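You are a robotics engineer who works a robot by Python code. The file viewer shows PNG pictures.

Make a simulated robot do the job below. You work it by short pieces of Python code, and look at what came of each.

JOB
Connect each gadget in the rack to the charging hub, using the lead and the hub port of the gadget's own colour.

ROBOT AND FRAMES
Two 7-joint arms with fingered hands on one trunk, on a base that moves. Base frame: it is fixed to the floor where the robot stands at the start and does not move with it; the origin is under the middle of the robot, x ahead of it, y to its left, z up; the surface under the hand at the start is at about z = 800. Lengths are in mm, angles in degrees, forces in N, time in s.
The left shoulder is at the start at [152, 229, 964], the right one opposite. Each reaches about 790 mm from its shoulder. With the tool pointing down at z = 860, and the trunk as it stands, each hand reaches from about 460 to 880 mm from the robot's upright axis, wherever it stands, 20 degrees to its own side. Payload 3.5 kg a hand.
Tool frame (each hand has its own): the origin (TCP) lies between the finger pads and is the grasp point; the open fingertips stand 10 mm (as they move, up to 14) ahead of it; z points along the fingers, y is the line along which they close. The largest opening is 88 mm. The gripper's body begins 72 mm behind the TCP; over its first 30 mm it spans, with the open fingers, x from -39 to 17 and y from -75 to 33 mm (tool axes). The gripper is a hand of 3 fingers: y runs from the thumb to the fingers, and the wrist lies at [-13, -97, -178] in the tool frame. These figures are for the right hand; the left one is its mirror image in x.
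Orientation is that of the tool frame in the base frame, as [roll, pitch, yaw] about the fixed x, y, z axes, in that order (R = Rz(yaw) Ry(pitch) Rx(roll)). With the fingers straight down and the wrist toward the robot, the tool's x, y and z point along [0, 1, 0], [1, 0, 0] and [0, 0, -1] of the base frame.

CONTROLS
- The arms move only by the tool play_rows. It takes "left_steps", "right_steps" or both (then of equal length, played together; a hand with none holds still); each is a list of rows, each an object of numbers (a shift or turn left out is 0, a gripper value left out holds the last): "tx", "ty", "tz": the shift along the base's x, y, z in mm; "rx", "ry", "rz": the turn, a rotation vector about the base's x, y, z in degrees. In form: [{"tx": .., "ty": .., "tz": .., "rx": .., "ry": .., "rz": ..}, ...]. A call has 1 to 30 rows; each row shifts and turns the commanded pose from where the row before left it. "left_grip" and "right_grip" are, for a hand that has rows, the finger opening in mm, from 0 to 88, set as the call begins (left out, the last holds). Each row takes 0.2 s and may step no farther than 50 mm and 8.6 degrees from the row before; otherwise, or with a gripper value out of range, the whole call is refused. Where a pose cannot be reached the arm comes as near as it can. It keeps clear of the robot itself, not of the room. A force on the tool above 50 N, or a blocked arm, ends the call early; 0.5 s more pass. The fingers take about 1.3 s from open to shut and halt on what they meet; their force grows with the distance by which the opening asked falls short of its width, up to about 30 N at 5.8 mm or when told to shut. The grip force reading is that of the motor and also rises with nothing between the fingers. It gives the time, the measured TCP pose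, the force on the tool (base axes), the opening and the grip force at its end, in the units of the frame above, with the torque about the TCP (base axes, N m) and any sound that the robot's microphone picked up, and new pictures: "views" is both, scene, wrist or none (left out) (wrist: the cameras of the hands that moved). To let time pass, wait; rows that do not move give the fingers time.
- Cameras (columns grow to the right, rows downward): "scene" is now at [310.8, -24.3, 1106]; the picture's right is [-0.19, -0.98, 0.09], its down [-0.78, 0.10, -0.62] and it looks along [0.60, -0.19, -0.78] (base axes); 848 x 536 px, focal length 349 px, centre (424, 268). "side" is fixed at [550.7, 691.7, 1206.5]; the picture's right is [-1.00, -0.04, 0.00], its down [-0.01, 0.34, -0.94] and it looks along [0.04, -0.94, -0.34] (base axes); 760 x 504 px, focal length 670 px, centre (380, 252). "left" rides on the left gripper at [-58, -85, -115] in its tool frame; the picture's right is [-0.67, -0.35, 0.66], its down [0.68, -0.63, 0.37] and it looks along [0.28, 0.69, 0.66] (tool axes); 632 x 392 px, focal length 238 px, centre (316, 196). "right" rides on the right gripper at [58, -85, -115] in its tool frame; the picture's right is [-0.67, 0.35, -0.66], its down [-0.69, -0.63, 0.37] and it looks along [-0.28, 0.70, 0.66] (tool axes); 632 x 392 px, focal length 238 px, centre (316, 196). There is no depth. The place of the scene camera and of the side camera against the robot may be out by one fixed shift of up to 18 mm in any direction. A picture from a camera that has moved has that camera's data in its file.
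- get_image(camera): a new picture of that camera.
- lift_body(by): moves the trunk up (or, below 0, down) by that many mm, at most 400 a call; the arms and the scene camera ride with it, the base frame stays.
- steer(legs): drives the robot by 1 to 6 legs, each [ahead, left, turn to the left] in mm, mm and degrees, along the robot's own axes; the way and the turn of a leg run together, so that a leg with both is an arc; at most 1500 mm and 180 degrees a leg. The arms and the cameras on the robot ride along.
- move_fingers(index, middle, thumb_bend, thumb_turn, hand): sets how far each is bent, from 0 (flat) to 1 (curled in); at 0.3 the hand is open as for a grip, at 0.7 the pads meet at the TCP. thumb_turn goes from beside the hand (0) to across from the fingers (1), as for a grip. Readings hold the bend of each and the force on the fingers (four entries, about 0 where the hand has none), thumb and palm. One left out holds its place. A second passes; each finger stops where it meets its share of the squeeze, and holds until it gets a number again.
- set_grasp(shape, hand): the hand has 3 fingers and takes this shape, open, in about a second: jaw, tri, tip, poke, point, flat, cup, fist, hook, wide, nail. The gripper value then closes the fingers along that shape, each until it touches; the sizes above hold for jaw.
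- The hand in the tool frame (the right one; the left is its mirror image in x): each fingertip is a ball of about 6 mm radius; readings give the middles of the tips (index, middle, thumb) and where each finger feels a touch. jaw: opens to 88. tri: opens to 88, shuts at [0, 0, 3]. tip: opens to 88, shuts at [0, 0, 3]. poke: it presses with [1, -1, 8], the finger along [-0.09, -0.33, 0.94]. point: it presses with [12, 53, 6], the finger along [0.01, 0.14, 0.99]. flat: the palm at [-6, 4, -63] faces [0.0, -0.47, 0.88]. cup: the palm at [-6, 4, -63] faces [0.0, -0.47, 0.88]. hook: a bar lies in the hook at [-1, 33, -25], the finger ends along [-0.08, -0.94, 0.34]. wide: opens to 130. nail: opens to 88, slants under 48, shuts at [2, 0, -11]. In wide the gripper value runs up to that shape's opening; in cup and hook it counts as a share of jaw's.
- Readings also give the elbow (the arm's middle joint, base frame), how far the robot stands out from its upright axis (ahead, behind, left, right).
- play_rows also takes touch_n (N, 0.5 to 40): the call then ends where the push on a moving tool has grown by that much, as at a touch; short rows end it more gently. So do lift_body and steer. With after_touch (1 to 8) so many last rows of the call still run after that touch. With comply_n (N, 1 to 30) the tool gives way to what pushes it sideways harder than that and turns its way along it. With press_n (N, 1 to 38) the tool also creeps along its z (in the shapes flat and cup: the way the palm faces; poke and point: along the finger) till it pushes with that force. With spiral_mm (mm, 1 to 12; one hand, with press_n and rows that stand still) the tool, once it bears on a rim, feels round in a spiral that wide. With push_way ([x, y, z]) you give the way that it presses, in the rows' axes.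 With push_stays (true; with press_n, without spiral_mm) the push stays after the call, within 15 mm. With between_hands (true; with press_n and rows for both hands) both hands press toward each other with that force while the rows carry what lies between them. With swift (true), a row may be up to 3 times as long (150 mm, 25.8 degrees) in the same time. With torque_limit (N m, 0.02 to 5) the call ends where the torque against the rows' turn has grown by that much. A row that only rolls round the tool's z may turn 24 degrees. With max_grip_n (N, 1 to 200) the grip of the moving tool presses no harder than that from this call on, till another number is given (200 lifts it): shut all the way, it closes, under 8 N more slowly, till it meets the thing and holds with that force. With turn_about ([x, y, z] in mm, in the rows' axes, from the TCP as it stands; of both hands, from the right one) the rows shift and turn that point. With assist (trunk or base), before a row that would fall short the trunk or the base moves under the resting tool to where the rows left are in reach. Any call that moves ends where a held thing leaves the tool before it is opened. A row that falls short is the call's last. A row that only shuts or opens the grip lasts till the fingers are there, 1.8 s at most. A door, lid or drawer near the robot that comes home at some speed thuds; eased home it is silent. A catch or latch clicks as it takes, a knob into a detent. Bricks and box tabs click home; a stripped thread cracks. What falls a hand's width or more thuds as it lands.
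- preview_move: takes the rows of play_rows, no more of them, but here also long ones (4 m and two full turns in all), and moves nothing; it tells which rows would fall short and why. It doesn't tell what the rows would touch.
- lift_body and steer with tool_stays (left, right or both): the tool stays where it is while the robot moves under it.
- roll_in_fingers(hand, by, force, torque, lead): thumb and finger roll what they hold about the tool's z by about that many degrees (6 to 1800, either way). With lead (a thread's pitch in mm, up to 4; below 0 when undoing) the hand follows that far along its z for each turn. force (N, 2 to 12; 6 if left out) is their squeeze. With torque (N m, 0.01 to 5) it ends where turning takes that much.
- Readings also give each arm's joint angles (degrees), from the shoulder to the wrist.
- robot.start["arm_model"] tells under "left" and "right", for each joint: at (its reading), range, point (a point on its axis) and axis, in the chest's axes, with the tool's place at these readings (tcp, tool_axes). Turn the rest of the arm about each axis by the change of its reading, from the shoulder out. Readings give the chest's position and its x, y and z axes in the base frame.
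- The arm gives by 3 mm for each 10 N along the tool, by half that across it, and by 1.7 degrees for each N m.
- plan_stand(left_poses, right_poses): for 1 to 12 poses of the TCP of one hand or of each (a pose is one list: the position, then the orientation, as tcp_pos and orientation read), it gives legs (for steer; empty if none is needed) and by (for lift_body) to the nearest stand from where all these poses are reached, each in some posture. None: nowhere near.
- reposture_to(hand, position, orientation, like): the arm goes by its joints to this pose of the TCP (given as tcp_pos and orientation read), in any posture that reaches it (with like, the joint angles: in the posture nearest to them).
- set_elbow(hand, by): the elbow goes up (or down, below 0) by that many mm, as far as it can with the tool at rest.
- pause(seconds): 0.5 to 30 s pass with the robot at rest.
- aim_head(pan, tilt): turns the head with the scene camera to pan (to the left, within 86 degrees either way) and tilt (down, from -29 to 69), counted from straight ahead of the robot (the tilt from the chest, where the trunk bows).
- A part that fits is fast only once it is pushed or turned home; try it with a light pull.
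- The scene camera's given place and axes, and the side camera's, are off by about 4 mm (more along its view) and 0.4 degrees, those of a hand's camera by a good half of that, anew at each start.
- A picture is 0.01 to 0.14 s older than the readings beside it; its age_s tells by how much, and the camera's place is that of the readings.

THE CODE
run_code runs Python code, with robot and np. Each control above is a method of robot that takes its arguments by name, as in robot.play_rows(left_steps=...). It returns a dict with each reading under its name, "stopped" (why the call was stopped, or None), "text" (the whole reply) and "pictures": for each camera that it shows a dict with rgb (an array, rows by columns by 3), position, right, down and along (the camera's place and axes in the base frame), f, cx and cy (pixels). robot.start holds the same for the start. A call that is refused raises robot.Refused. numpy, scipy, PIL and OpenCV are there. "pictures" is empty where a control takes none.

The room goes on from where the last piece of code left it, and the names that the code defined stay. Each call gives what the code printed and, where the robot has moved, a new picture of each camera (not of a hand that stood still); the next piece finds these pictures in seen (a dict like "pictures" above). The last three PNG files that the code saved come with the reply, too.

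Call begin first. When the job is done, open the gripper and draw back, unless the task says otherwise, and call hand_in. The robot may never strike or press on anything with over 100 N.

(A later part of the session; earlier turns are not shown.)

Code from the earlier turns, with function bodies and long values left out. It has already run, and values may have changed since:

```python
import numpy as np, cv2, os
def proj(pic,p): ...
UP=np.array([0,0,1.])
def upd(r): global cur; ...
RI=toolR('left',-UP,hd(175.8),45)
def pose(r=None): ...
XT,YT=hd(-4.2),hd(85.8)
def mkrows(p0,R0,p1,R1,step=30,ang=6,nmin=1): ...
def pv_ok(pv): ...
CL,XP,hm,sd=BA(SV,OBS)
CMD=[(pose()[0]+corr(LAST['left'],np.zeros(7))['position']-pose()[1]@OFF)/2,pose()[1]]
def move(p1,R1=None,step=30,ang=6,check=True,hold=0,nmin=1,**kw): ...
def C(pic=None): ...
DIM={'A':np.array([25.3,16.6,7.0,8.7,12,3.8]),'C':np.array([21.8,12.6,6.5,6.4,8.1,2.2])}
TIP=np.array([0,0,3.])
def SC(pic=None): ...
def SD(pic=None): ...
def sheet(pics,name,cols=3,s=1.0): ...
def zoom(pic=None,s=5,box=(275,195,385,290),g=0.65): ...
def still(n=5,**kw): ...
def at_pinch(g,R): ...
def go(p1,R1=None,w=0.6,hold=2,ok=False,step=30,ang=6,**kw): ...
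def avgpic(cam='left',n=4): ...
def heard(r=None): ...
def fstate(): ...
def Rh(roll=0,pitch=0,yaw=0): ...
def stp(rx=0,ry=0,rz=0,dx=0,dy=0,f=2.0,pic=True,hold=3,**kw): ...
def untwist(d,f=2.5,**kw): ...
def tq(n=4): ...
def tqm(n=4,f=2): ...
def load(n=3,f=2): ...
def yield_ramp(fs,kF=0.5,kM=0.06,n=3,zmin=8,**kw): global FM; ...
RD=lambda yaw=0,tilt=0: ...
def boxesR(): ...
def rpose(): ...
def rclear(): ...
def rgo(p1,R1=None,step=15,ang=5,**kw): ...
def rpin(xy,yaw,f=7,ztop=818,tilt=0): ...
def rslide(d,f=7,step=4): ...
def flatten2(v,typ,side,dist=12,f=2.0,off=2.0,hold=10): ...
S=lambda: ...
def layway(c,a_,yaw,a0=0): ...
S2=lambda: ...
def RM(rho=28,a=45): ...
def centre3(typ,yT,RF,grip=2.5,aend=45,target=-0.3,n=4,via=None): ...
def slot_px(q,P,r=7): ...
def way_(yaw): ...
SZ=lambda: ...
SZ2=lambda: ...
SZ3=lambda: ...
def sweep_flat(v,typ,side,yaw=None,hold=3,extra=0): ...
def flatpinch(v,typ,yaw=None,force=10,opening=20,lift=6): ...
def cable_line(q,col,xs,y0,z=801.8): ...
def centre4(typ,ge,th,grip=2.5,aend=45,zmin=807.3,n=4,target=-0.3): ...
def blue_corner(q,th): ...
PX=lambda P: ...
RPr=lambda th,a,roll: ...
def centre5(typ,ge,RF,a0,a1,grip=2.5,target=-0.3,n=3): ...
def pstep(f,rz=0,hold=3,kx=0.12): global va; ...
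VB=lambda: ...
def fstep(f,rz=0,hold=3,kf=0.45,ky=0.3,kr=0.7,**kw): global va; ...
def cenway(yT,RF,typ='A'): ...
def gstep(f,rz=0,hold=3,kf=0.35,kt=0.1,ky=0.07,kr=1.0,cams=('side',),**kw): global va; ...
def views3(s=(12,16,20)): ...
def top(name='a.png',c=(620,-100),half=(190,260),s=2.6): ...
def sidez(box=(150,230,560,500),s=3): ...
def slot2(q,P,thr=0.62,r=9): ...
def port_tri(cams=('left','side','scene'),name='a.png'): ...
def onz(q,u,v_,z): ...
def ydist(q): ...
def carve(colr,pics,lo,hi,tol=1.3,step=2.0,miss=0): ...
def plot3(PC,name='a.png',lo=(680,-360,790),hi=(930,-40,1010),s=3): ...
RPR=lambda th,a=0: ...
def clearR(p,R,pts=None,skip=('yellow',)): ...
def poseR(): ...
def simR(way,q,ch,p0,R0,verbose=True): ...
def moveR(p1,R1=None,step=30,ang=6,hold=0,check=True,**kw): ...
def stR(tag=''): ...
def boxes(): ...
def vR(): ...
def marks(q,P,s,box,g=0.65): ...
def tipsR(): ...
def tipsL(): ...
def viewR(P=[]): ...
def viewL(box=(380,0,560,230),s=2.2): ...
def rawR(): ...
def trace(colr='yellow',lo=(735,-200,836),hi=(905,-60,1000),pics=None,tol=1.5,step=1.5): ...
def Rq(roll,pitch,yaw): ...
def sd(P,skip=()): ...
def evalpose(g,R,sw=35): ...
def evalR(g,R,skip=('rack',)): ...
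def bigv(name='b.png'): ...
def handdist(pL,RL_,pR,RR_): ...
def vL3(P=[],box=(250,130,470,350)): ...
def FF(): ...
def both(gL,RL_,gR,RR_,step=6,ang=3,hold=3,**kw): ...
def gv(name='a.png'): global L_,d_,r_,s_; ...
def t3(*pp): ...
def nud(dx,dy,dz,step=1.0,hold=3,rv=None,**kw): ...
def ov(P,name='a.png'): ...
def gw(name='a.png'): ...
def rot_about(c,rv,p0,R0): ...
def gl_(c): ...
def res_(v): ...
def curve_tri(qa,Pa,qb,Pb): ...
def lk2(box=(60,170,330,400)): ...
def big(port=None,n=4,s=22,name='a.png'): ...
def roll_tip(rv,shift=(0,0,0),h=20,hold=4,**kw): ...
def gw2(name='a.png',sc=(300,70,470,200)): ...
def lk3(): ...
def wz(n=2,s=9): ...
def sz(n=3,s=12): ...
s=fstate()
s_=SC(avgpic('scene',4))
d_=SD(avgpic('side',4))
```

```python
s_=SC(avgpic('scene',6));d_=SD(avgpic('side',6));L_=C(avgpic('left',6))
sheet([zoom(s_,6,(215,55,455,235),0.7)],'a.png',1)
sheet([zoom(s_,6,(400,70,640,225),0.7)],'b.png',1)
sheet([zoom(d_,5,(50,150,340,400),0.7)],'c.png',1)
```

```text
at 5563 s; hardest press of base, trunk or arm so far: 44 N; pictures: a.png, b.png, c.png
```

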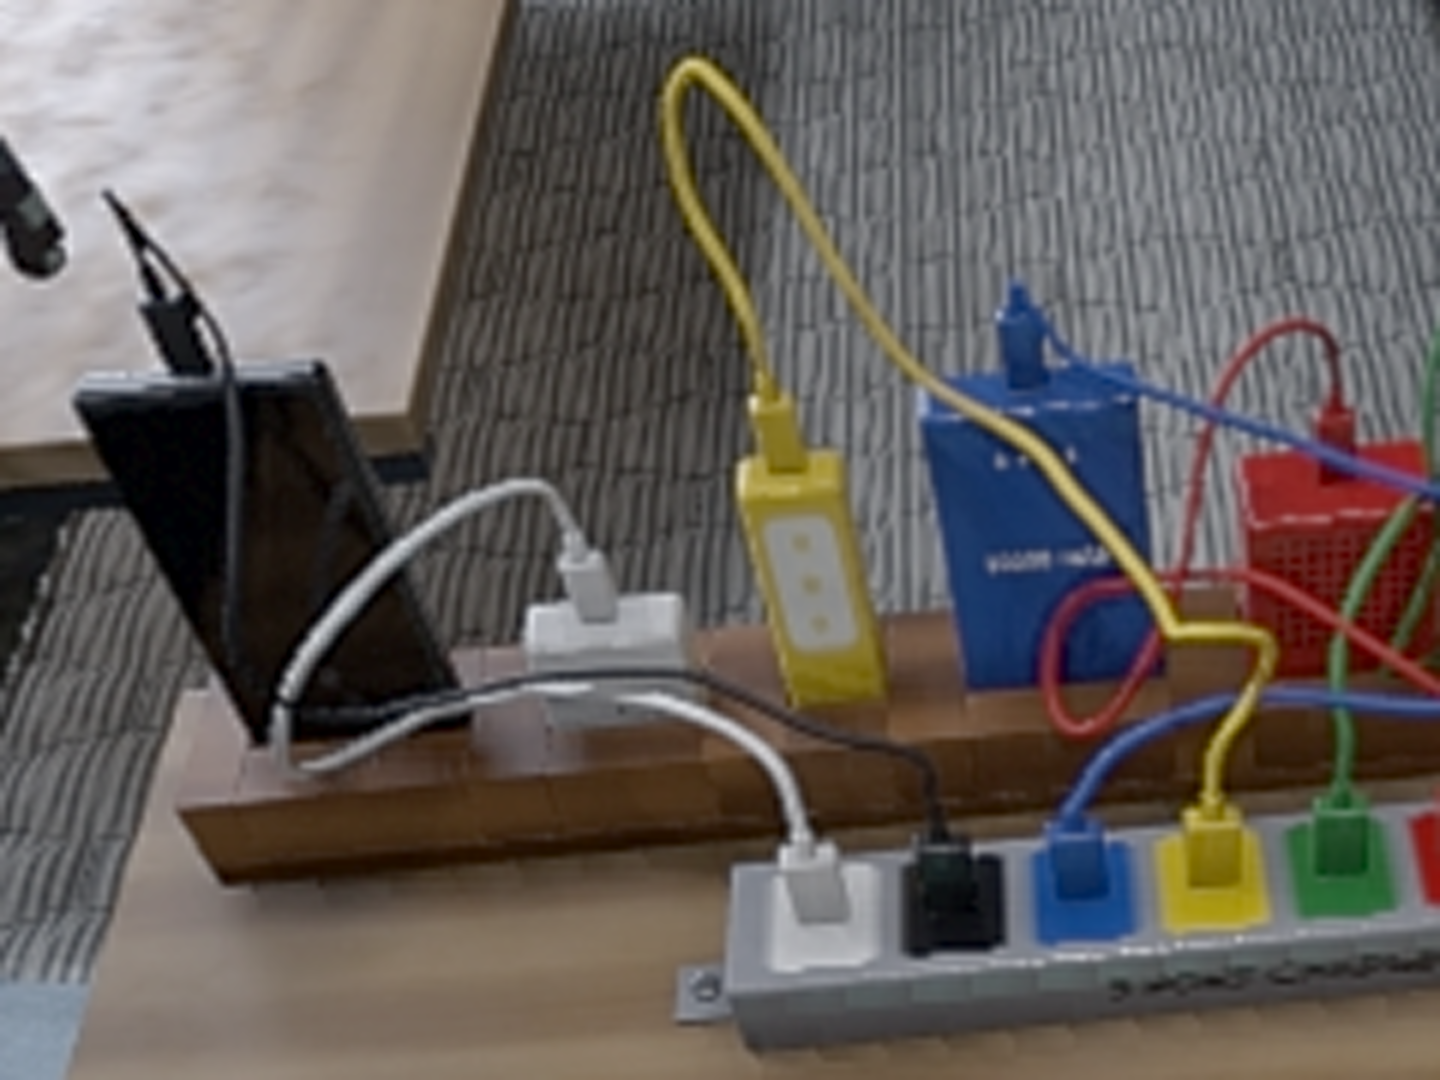

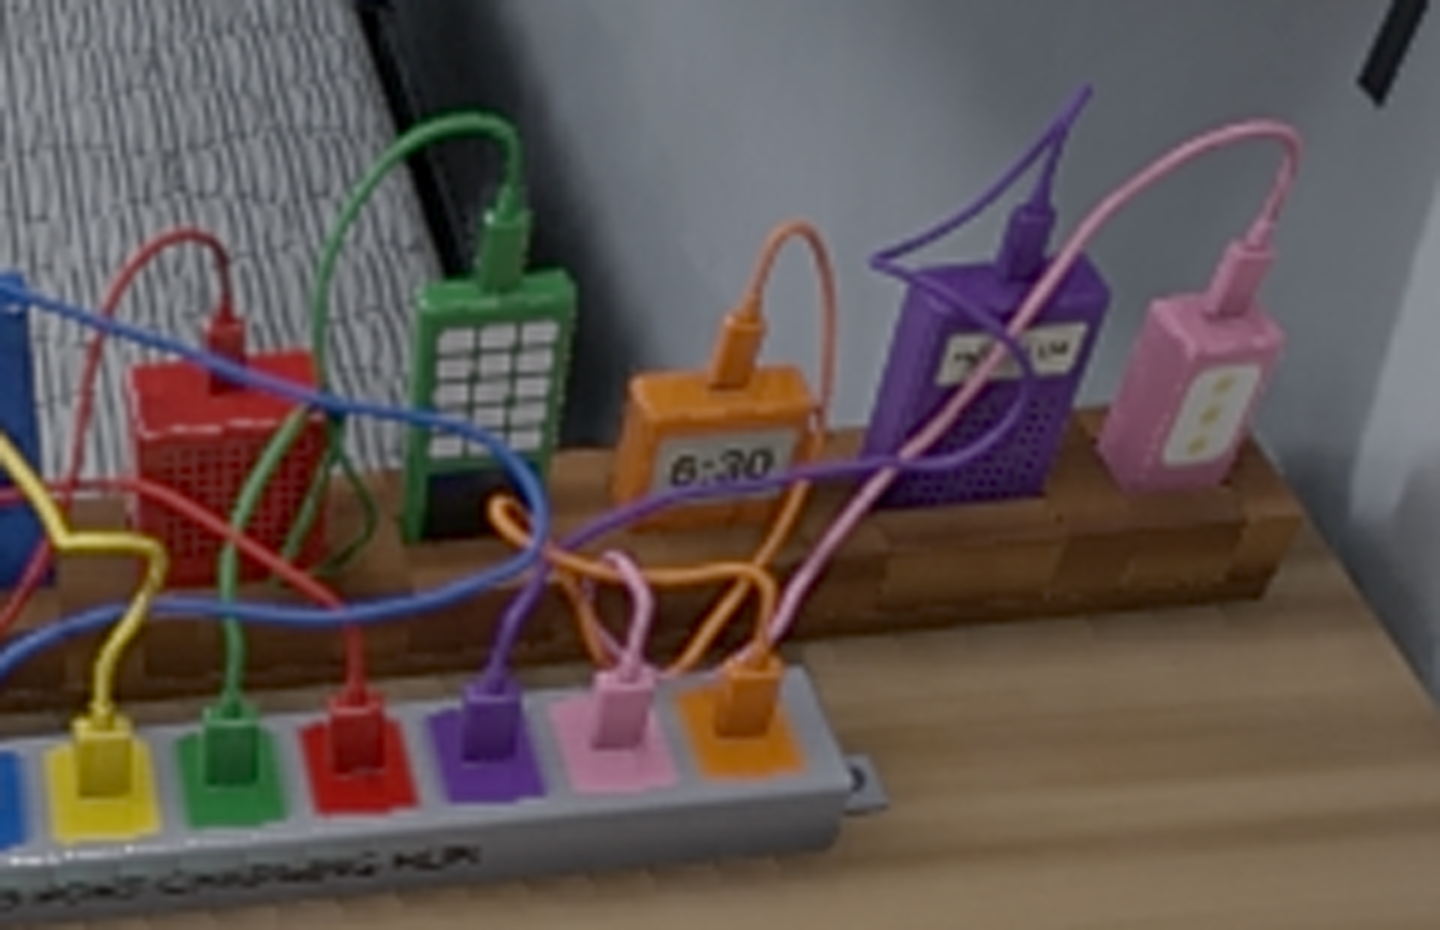

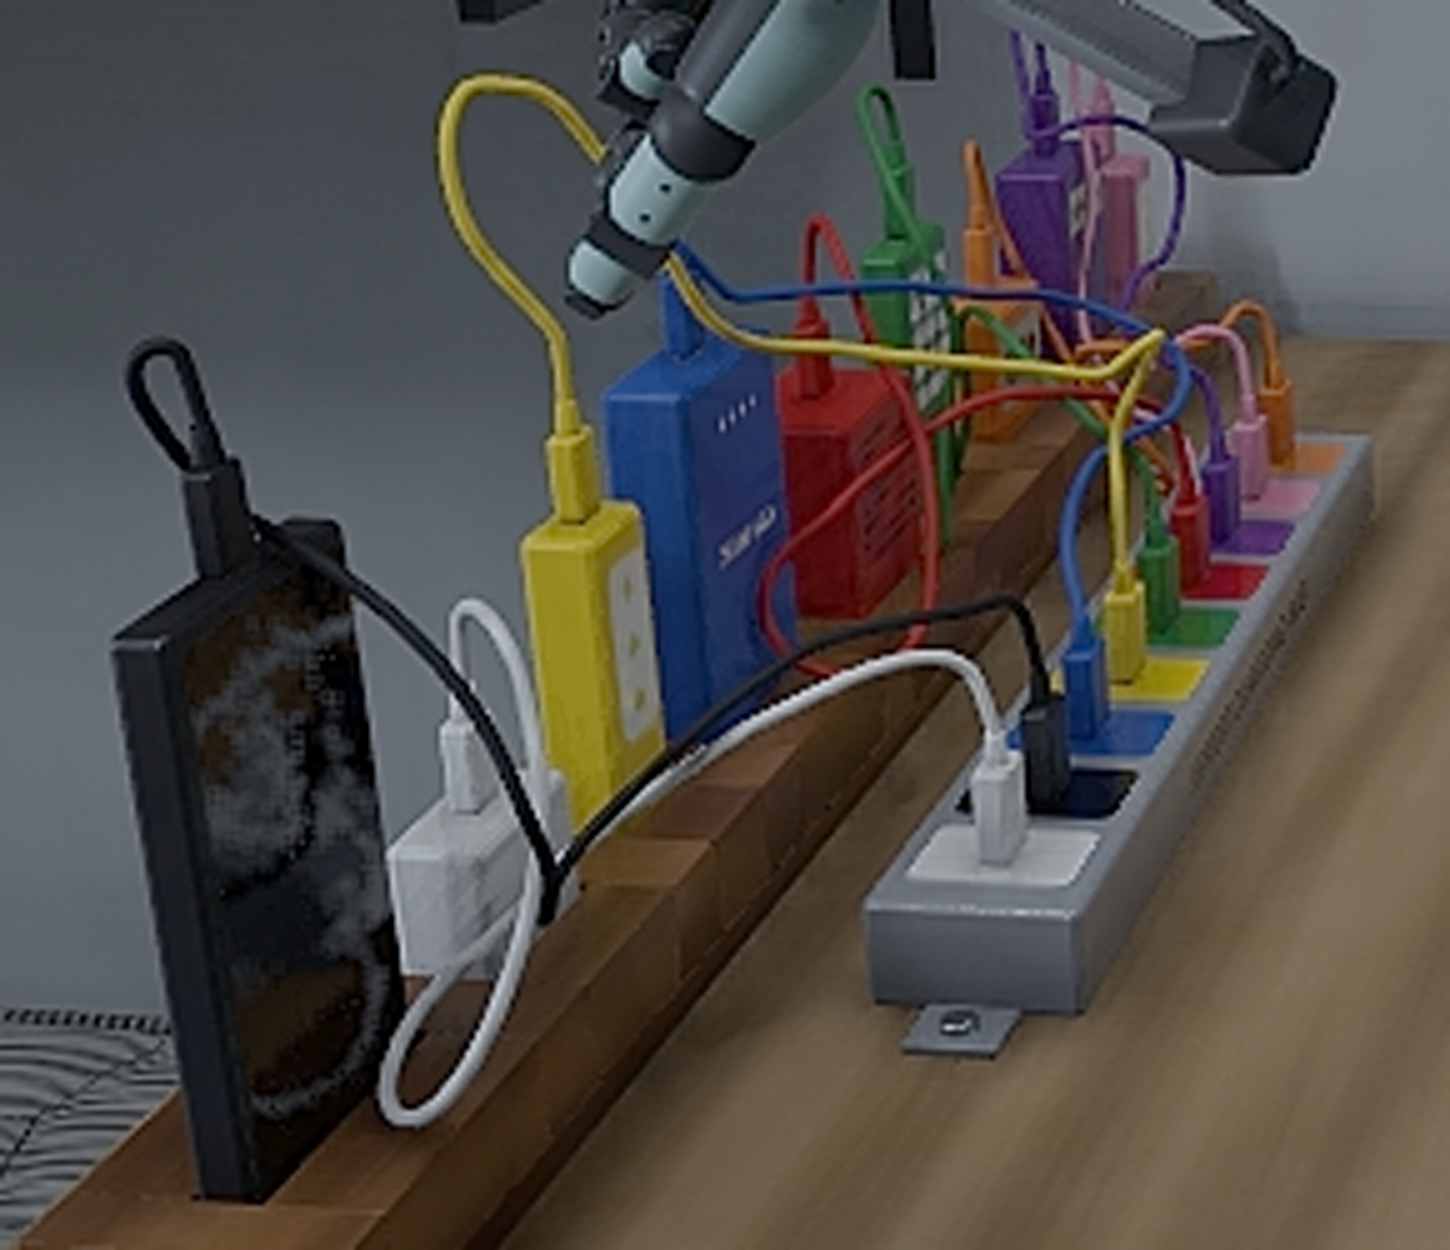

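```python
def boxlines(c,typ):
    L,Wd,T=DIM[typ][:3];P=lambda a,b,h:c+XT*a*T/2+YT*b*Wd/2+UP*h
    ring=[(-1,-1),(-1,1),(1,1),(1,-1)]
    return [np.array([P(a,b,h) for a,b in ring]) for h in (0,L)]
def crop_ov(q,name,s=10,hw=(13,19),ov=True,rot=False):
    t='A' if name[0]=='h' else 'C';c=XP[name];u,v=proj(q,c+UP*11).ravel()[:2];b=np.array([int(u)-hw[0],int(v)-hw[1]])
    im=q['rgb'][max(b[1],0):b[1]+2*hw[1],max(b[0],0):b[0]+2*hw[0]].astype(float)
    hi=np.percentile(im,99);im=cv2.resize((np.clip(im/hi,0,1)**0.7*255).astype(np.uint8),None,fx=s,fy=s,interpolation=cv2.INTER_LANCZOS4)
    if ov:
        for r in boxlines(c,t): cv2.polylines(im,[np.round((proj(q,r)[:,:2]-b)*s).astype(np.int32)],True,(0,255,255),1)
    return im
hs=[k for k in XP if k[0]=='h'];gs=[k for k in XP if k[0]=='g']
sheet([crop_ov(d_,k,s=7,hw=(12,20)) for k in hs]+[crop_ov(d_,k,s=7,hw=(12,20),ov=False) for k in hs]+[crop_ov(s_,k,s=7,hw=(12,20)) for k in hs],'a.png',9)
sheet([crop_ov(d_,k,s=7,hw=(12,20)) for k in gs]+[crop_ov(d_,k,s=7,hw=(12,20),ov=False) for k in gs]+[crop_ov(s_,k,s=7,hw=(12,20)) for k in gs],'b.png',9)
print('cam offset from pinch in Rh():',(RI@(np.array([-58,-85,-115])-TIP)).round(),'look',(RI@np.array([.28,.69,.66])).round(2),'wrist',(RI@(np.array([13,-97,-178])-TIP)).round())
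```

```text
cam offset from pinch in Rh(): [-118.   94.   42.] look [ 0.61 -0.74 -0.27] wrist [-111.  105.  137.]
at 5563 s; hardest press of base, trunk or arm so far: 44 N; pictures: a.png, b.png
```

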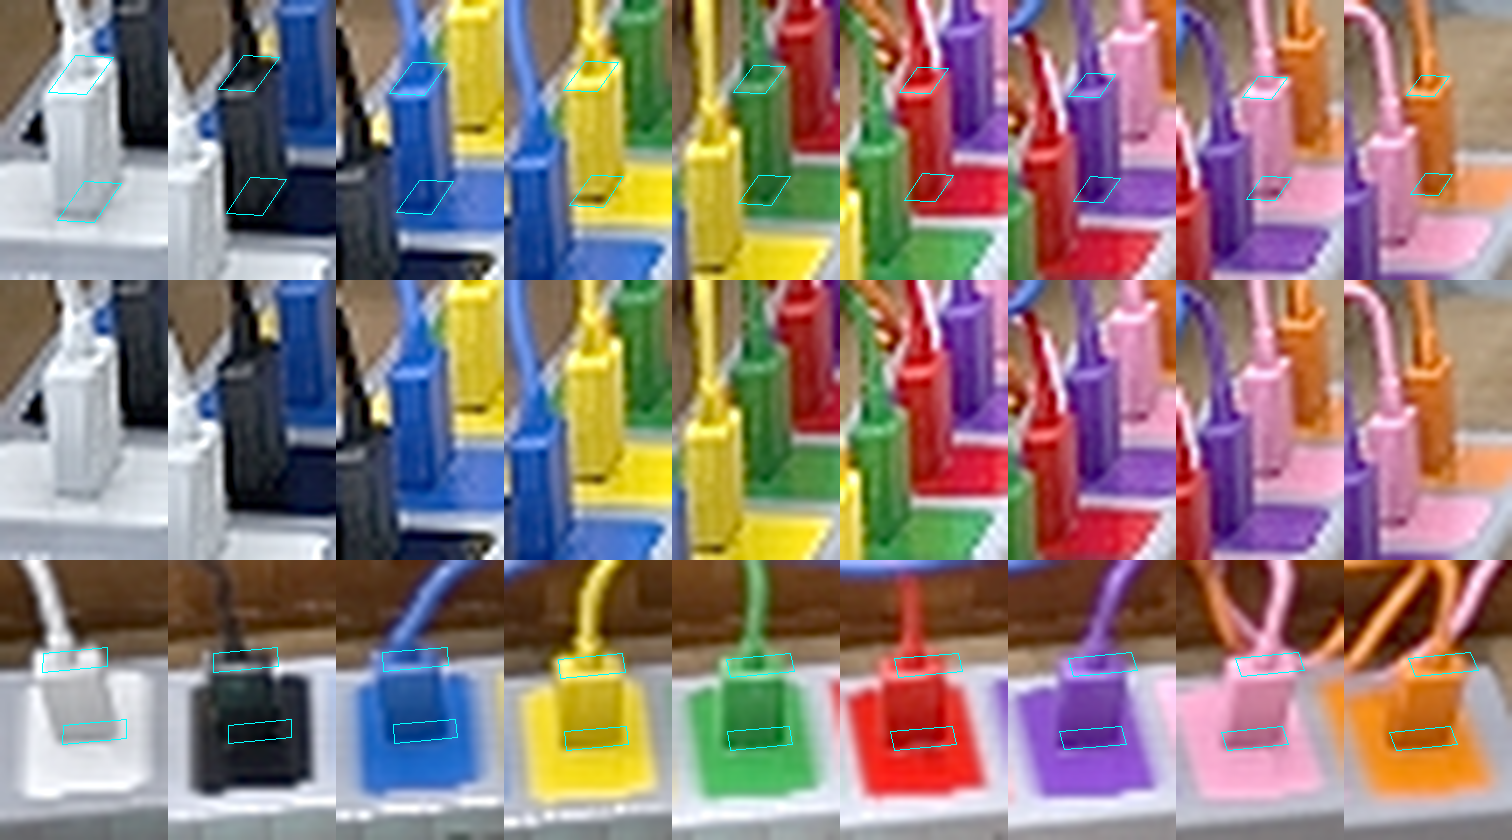

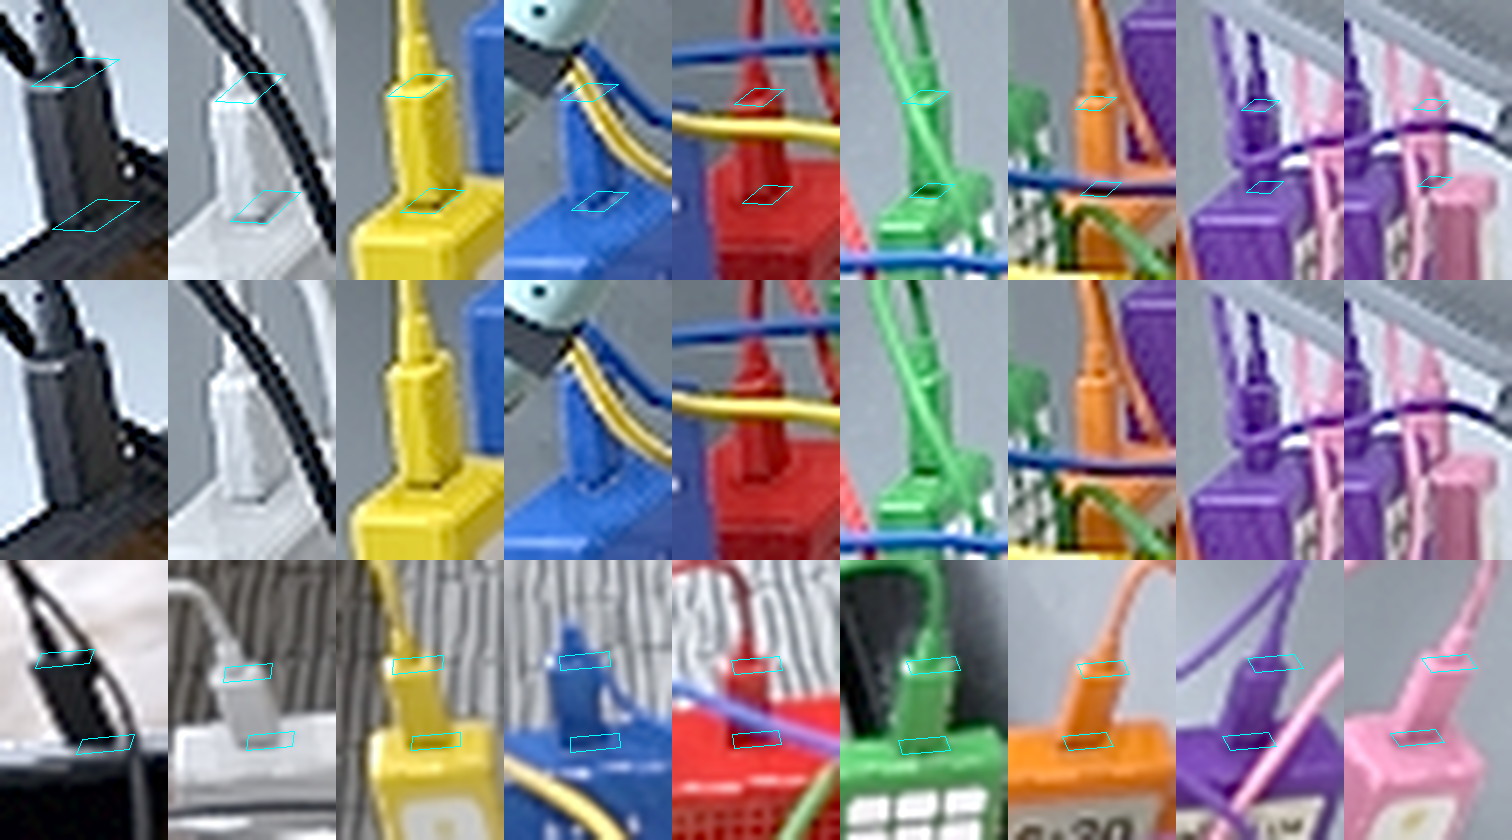

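```python
go(*at_pinch([650,40,1010],Rh()),touch_n=6,step=15)
for yaw in (0,-15,-30,-45):
    for y in (-150,-280):
        p,R=at_pinch([640,y,885],Rh(yaw=yaw))
        pv=robot.preview_move(left_steps=mkrows(CMD[0],CMD[1],p,R,45,8))
        print(yaw,y,pv_ok(pv),(p+R@np.array([-58,-85,-115])).round(),pv['text'][:160].replace('\n',' '))
print(cur['left_elbow'],cur['left_joint angles'])
```

```text
0 -150 True [522. -56. 927.] every row is in reach left fingertips at the last pose, as now bent (base frame): [[639.0, -167.0, 883.0], [615.0, -145.0, 918.0], [642.0, -132.0, 883.0]]
0 -280 True [ 522. -186.  927.] every row is in reach left fingertips at the last pose, as now bent (base frame): [[640.0, -297.0, 882.0], [616.0, -275.0, 918.0], [642.0, -262.0, 883.0]]
-15 -150 True [550. -29. 927.] every row is in reach left fingertips at the last pose, as now bent (base frame): [[635.0, -166.0, 883.0], [617.0, -139.0, 918.0], [646.0, -133.0, 883.0]]
-15 -280 True [ 550. -159.  927.] every row is in reach left fingertips at the last pose, as now bent (base frame): [[635.0, -296.0, 882.0], [618.0, -269.0, 918.0], [647.0, -263.0, 883.0]]
-30 -150 True [585. -10. 927.] every row is in reach left fingertips at the last pose, as now bent (base frame): [[631.0, -164.0, 883.0], [621.0, -133.0, 918.0], [651.0, -135.0, 883.0]]
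-30 -280 True [ 585. -140.  927.] every row is in reach left fingertips at the last pose, as now bent (base frame): [[631.0, -294.0, 882.0], [621.0, -263.0, 918.0], [651.0, -265.0, 883.0]]
-45 -150 True [623.  -0. 927.] every row is in reach left fingertips at the last pose, as now bent (base frame): [[627.0, -161.0, 883.0], [626.0, -129.0, 918.0], [654.0, -138.0, 883.0]]
-45 -280 True [ 623. -130.  927.] every row is in reach left fingertips at the last pose, as now bent (base frame): [[627.0, -291.0, 882.0], [626.0, -258.0, 918.0], [654.0, -268.0, 883.0]]
[361.1, 373.4, 1152.6] [-18.7, 95.8, 30.8, 128.1, 97.1, -38.5, -36.8]
at 5569 s; hardest press of base, trunk or arm so far: 44 N; pictures: scene, left, side
```

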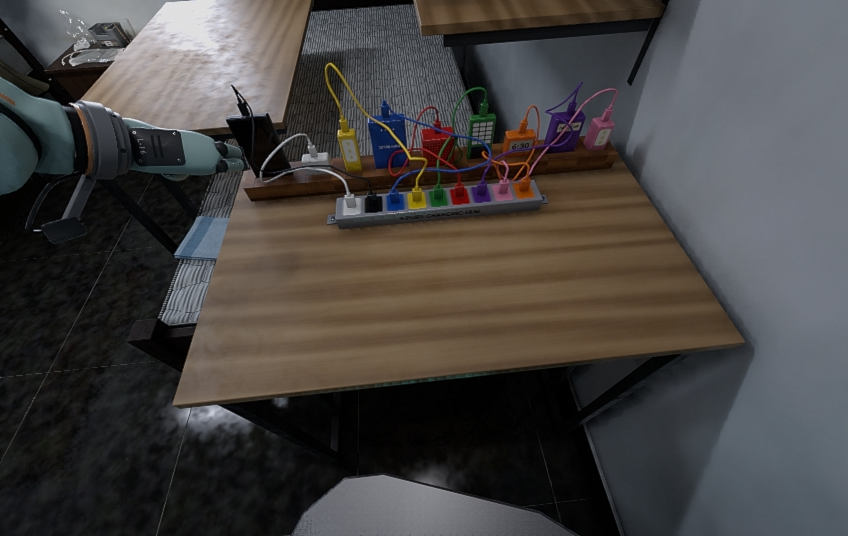

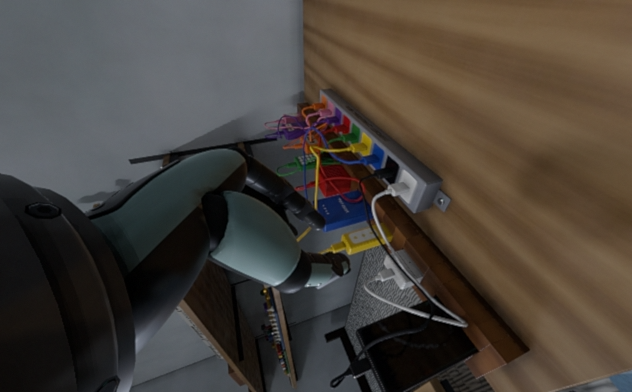

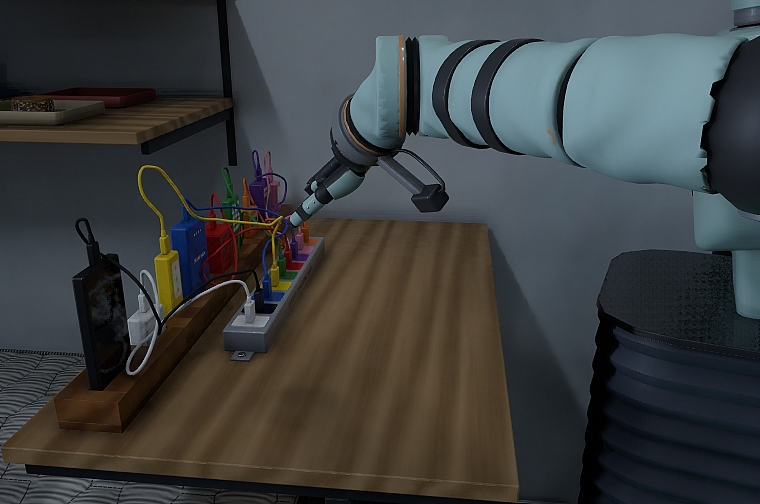

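```python
def closeups(names,q,size=300):
    out=[]
    for k in names:
        c=XP[k];u,v=proj(q,c+UP*8).ravel()[:2];u2,v2=proj(q,c+UP*30).ravel()[:2];r=max(np.hypot(u2-u,v2-v)*1.05,12)
        ang=np.degrees(np.arctan2(u2-u,-(v2-v)));M=cv2.getRotationMatrix2D((float(u),float(v)),float(ang),size/2/r);M[:,2]+=np.array([size/2-u,size/2-v])
        im=cv2.warpAffine(q['rgb'],M,(size,size),flags=cv2.INTER_LANCZOS4).astype(float);hi=np.percentile(im,99.5)
        out.append((np.clip(im/hi,0,1)**0.7*255).astype(np.uint8))
    return out
go(*at_pinch([625,-100,960],Rh(yaw=-20)),touch_n=6,step=15)
go(*at_pinch([635,-190,865],Rh(yaw=-33)),touch_n=6,step=15)
upd(robot.pause(seconds=1));q1=C(avgpic('left',5));print(cur['left_elbow'],cur['left_joint angles'],q1['position'])
sheet(closeups(hs[:6],q1,380),'a.png',3)
```

```text
Traceback (most recent call last):
  File "code842", line 10, in <module>
    go(*at_pinch([635,-190,865],Rh(yaw=-33)),touch_n=6,step=15)
    ~~^^^^^^^^^^^^^^^^^^^^^^^^^^^^^^^^^^^^^^^^^^^^^^^^^^^^^^^^^
  File "code80", line 12, in go
    r=move(p0+(p1-p0)*i/k,Rot.from_rotvec(rv*i/k).as_matrix()@R0,step=step,ang=ang,hold=hold if i==k else 0,views='wrist' if i==k else 'none',**kw)
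  File "code20", line 24, in move
    if not pv_ok(pv): raise RuntimeError('preview: '+pv['text'][:500])
                      ^^^^^^^^^^^^^^^^^^^^^^^^^^^^^^^^^^^^^^^^^^^^^^^^
RuntimeError: preview: left hand would fall short: row 2, 3, 4, 5 (row 2: joint 1, 2 at its end (1 is at the shoulder); short by 11.0 mm and 1.0 degrees; another posture of the arm reaches the last pose; with assist the robot looks for a place from which the rows are in reach)
left fingertips at the last pose, as now bent (base frame): [[625.0, -203.0, 863.0], [617.0, -172.0, 899.0], [647.0, -175.0, 863.0]]
at 5580 s; hardest press of base, trunk or arm so far: 44 N; pictures: scene, left, side
```

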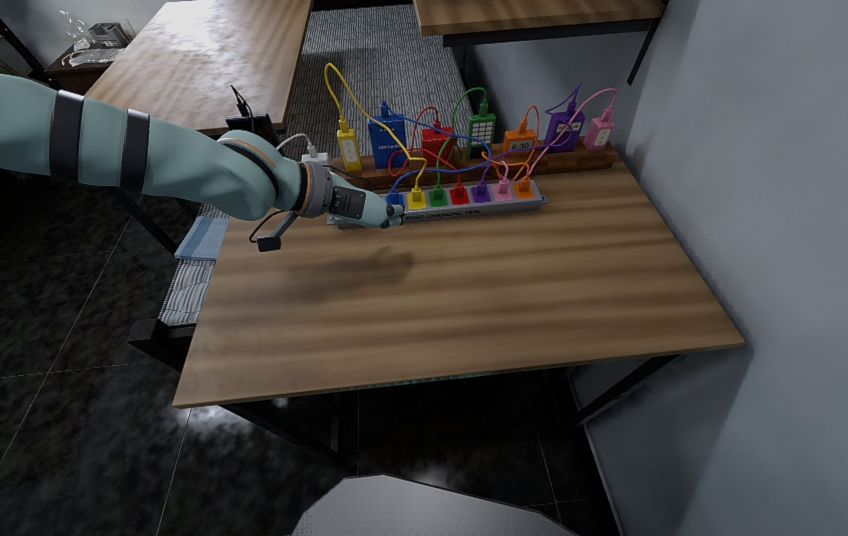

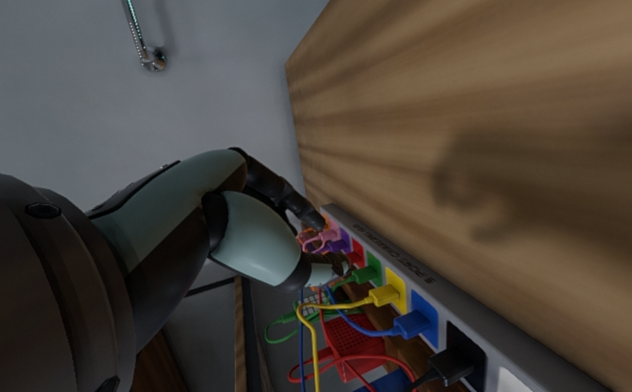

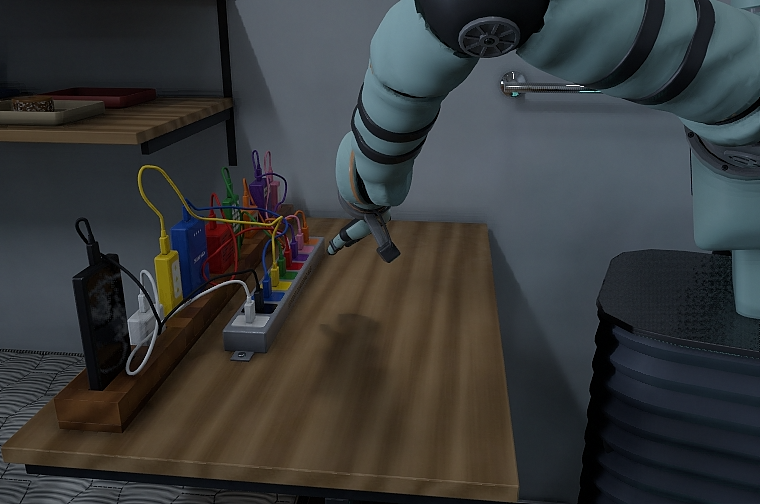

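```python
upd(robot.pause(seconds=1));q1=C(avgpic('left',5));print(cur['left_elbow'],cur['left_joint angles'],np.round(q1['position']),pose()[0].round())
sheet(closeups(hs[1:5],q1,600),'a.png',2)
```

```text
[490.8, 212.6, 1218.7] [-67.6, 142.8, 57.2, 112.7, 76.6, 4.0, -39.6] [566. -11. 951.] [ 627. -145.  913.]
at 5581 s; hardest press of base, trunk or arm so far: 44 N; pictures: scene, side, a.png
```

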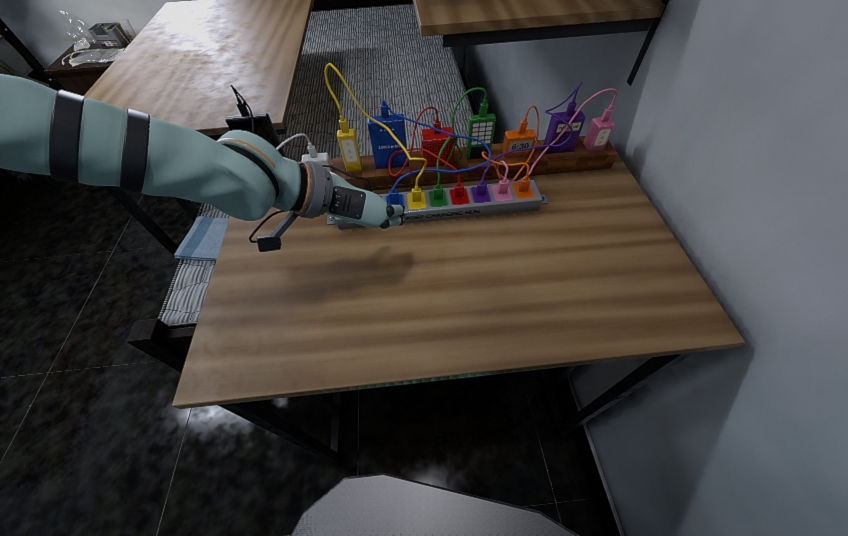

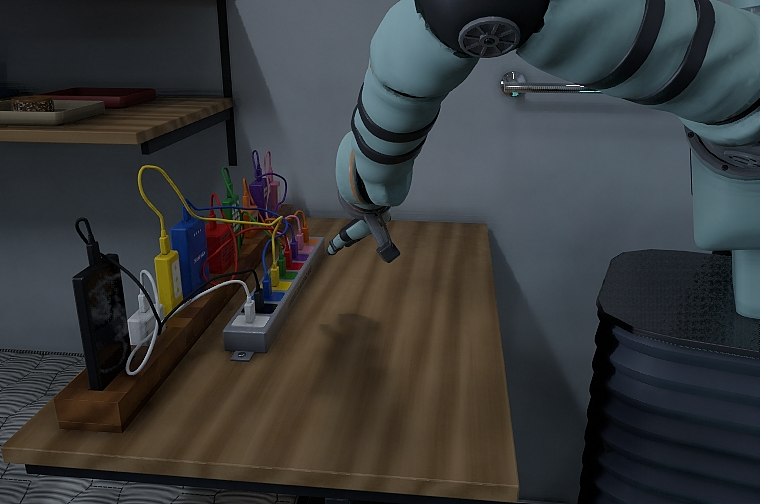

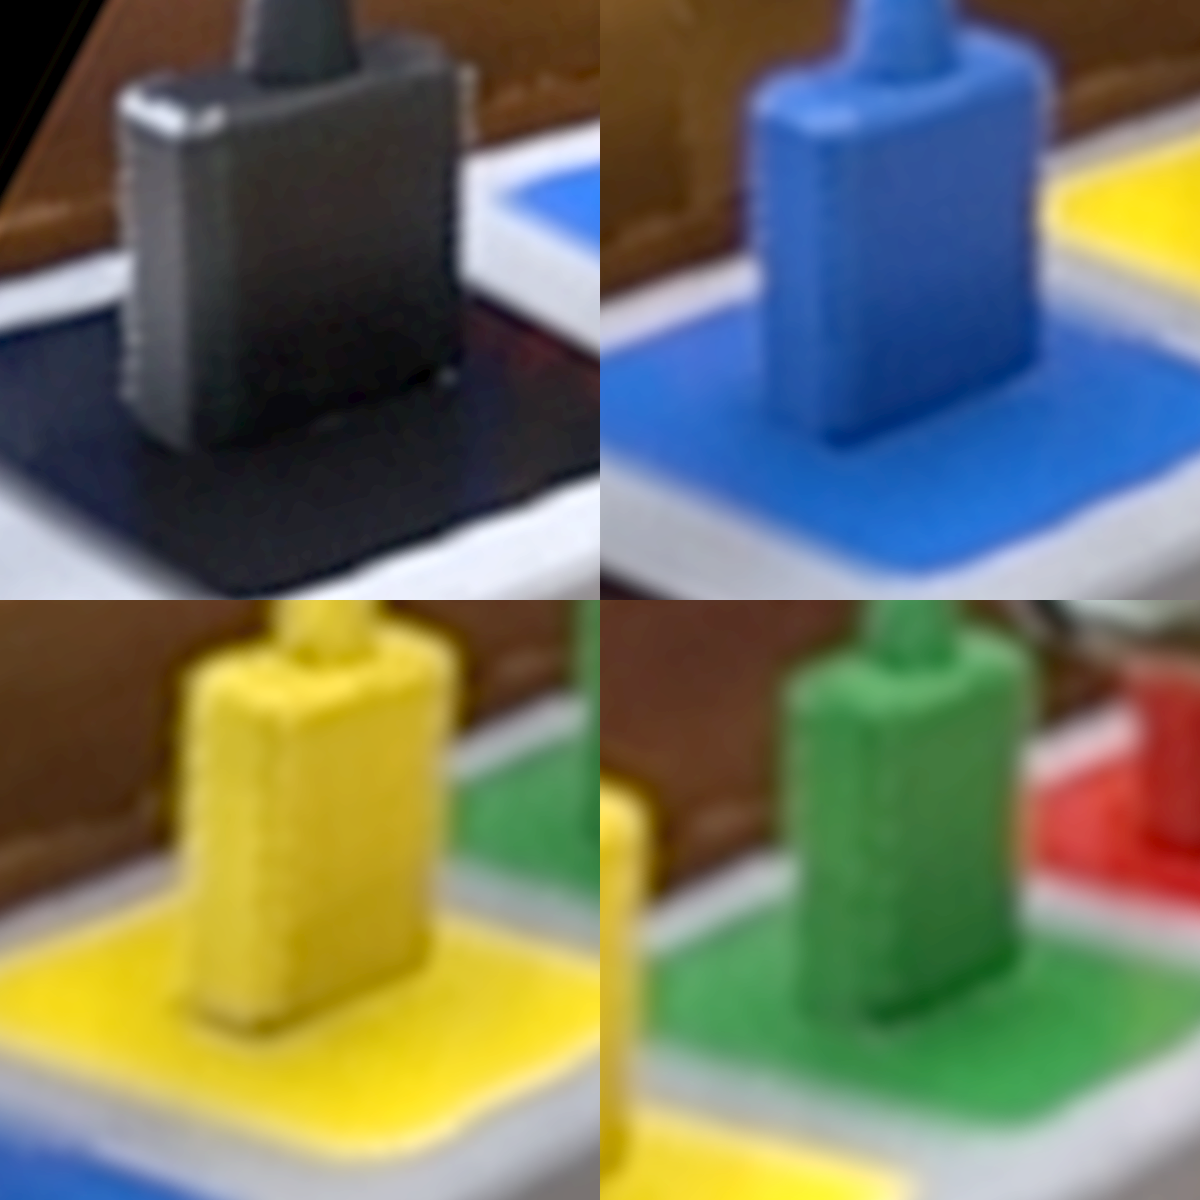

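```python
move(*at_pinch([625,-100,960],Rh(yaw=-20)),step=15,ang=3,hold=1,touch_n=6)
move(*at_pinch([625,0,1010],Rh(yaw=-5)),step=15,ang=3,hold=2,touch_n=6)
upd(robot.pause(seconds=1));q2=C(avgpic('left',5))
move(*at_pinch([590,90,1030],Rh(yaw=0)),step=15,ang=3,hold=2,touch_n=6)
still(7,left_grip=70)
upd(robot.pause(seconds=15));print(heard(),pose()[0].round(),cur['left_width'],cur['left_mean force'],cur['right_tcp_pos'],cur['right_width'])
s2=SC(avgpic('scene',6));d2=SD(avgpic('side',6))
sheet(closeups(hs,d2,170)+closeups(hs,s2,170)+closeups(gs,d2,170)+closeups(gs,s2,170),'a.png',9)
sheet([zoom(s2,3.7,(215,55,635,240),0.7)],'b.png',1)
sheet([zoom(d2,4,(50,140,340,440),0.7)],'c.png',1)
print('side change', np.abs(d2['rgb'][230:400,60:330].astype(int)-d_['rgb'][230:400,60:330]).mean().round(2))
```

```text
[] [ 589.   90. 1029.] 72.8 [-0.01, 0.03, -0.02] [37.5, -396.3, 348.7] 11.6
side change 0.83
at 5612 s; hardest press of base, trunk or arm so far: 44 N; pictures: scene, left, side, a.png, b.png, c.png
```

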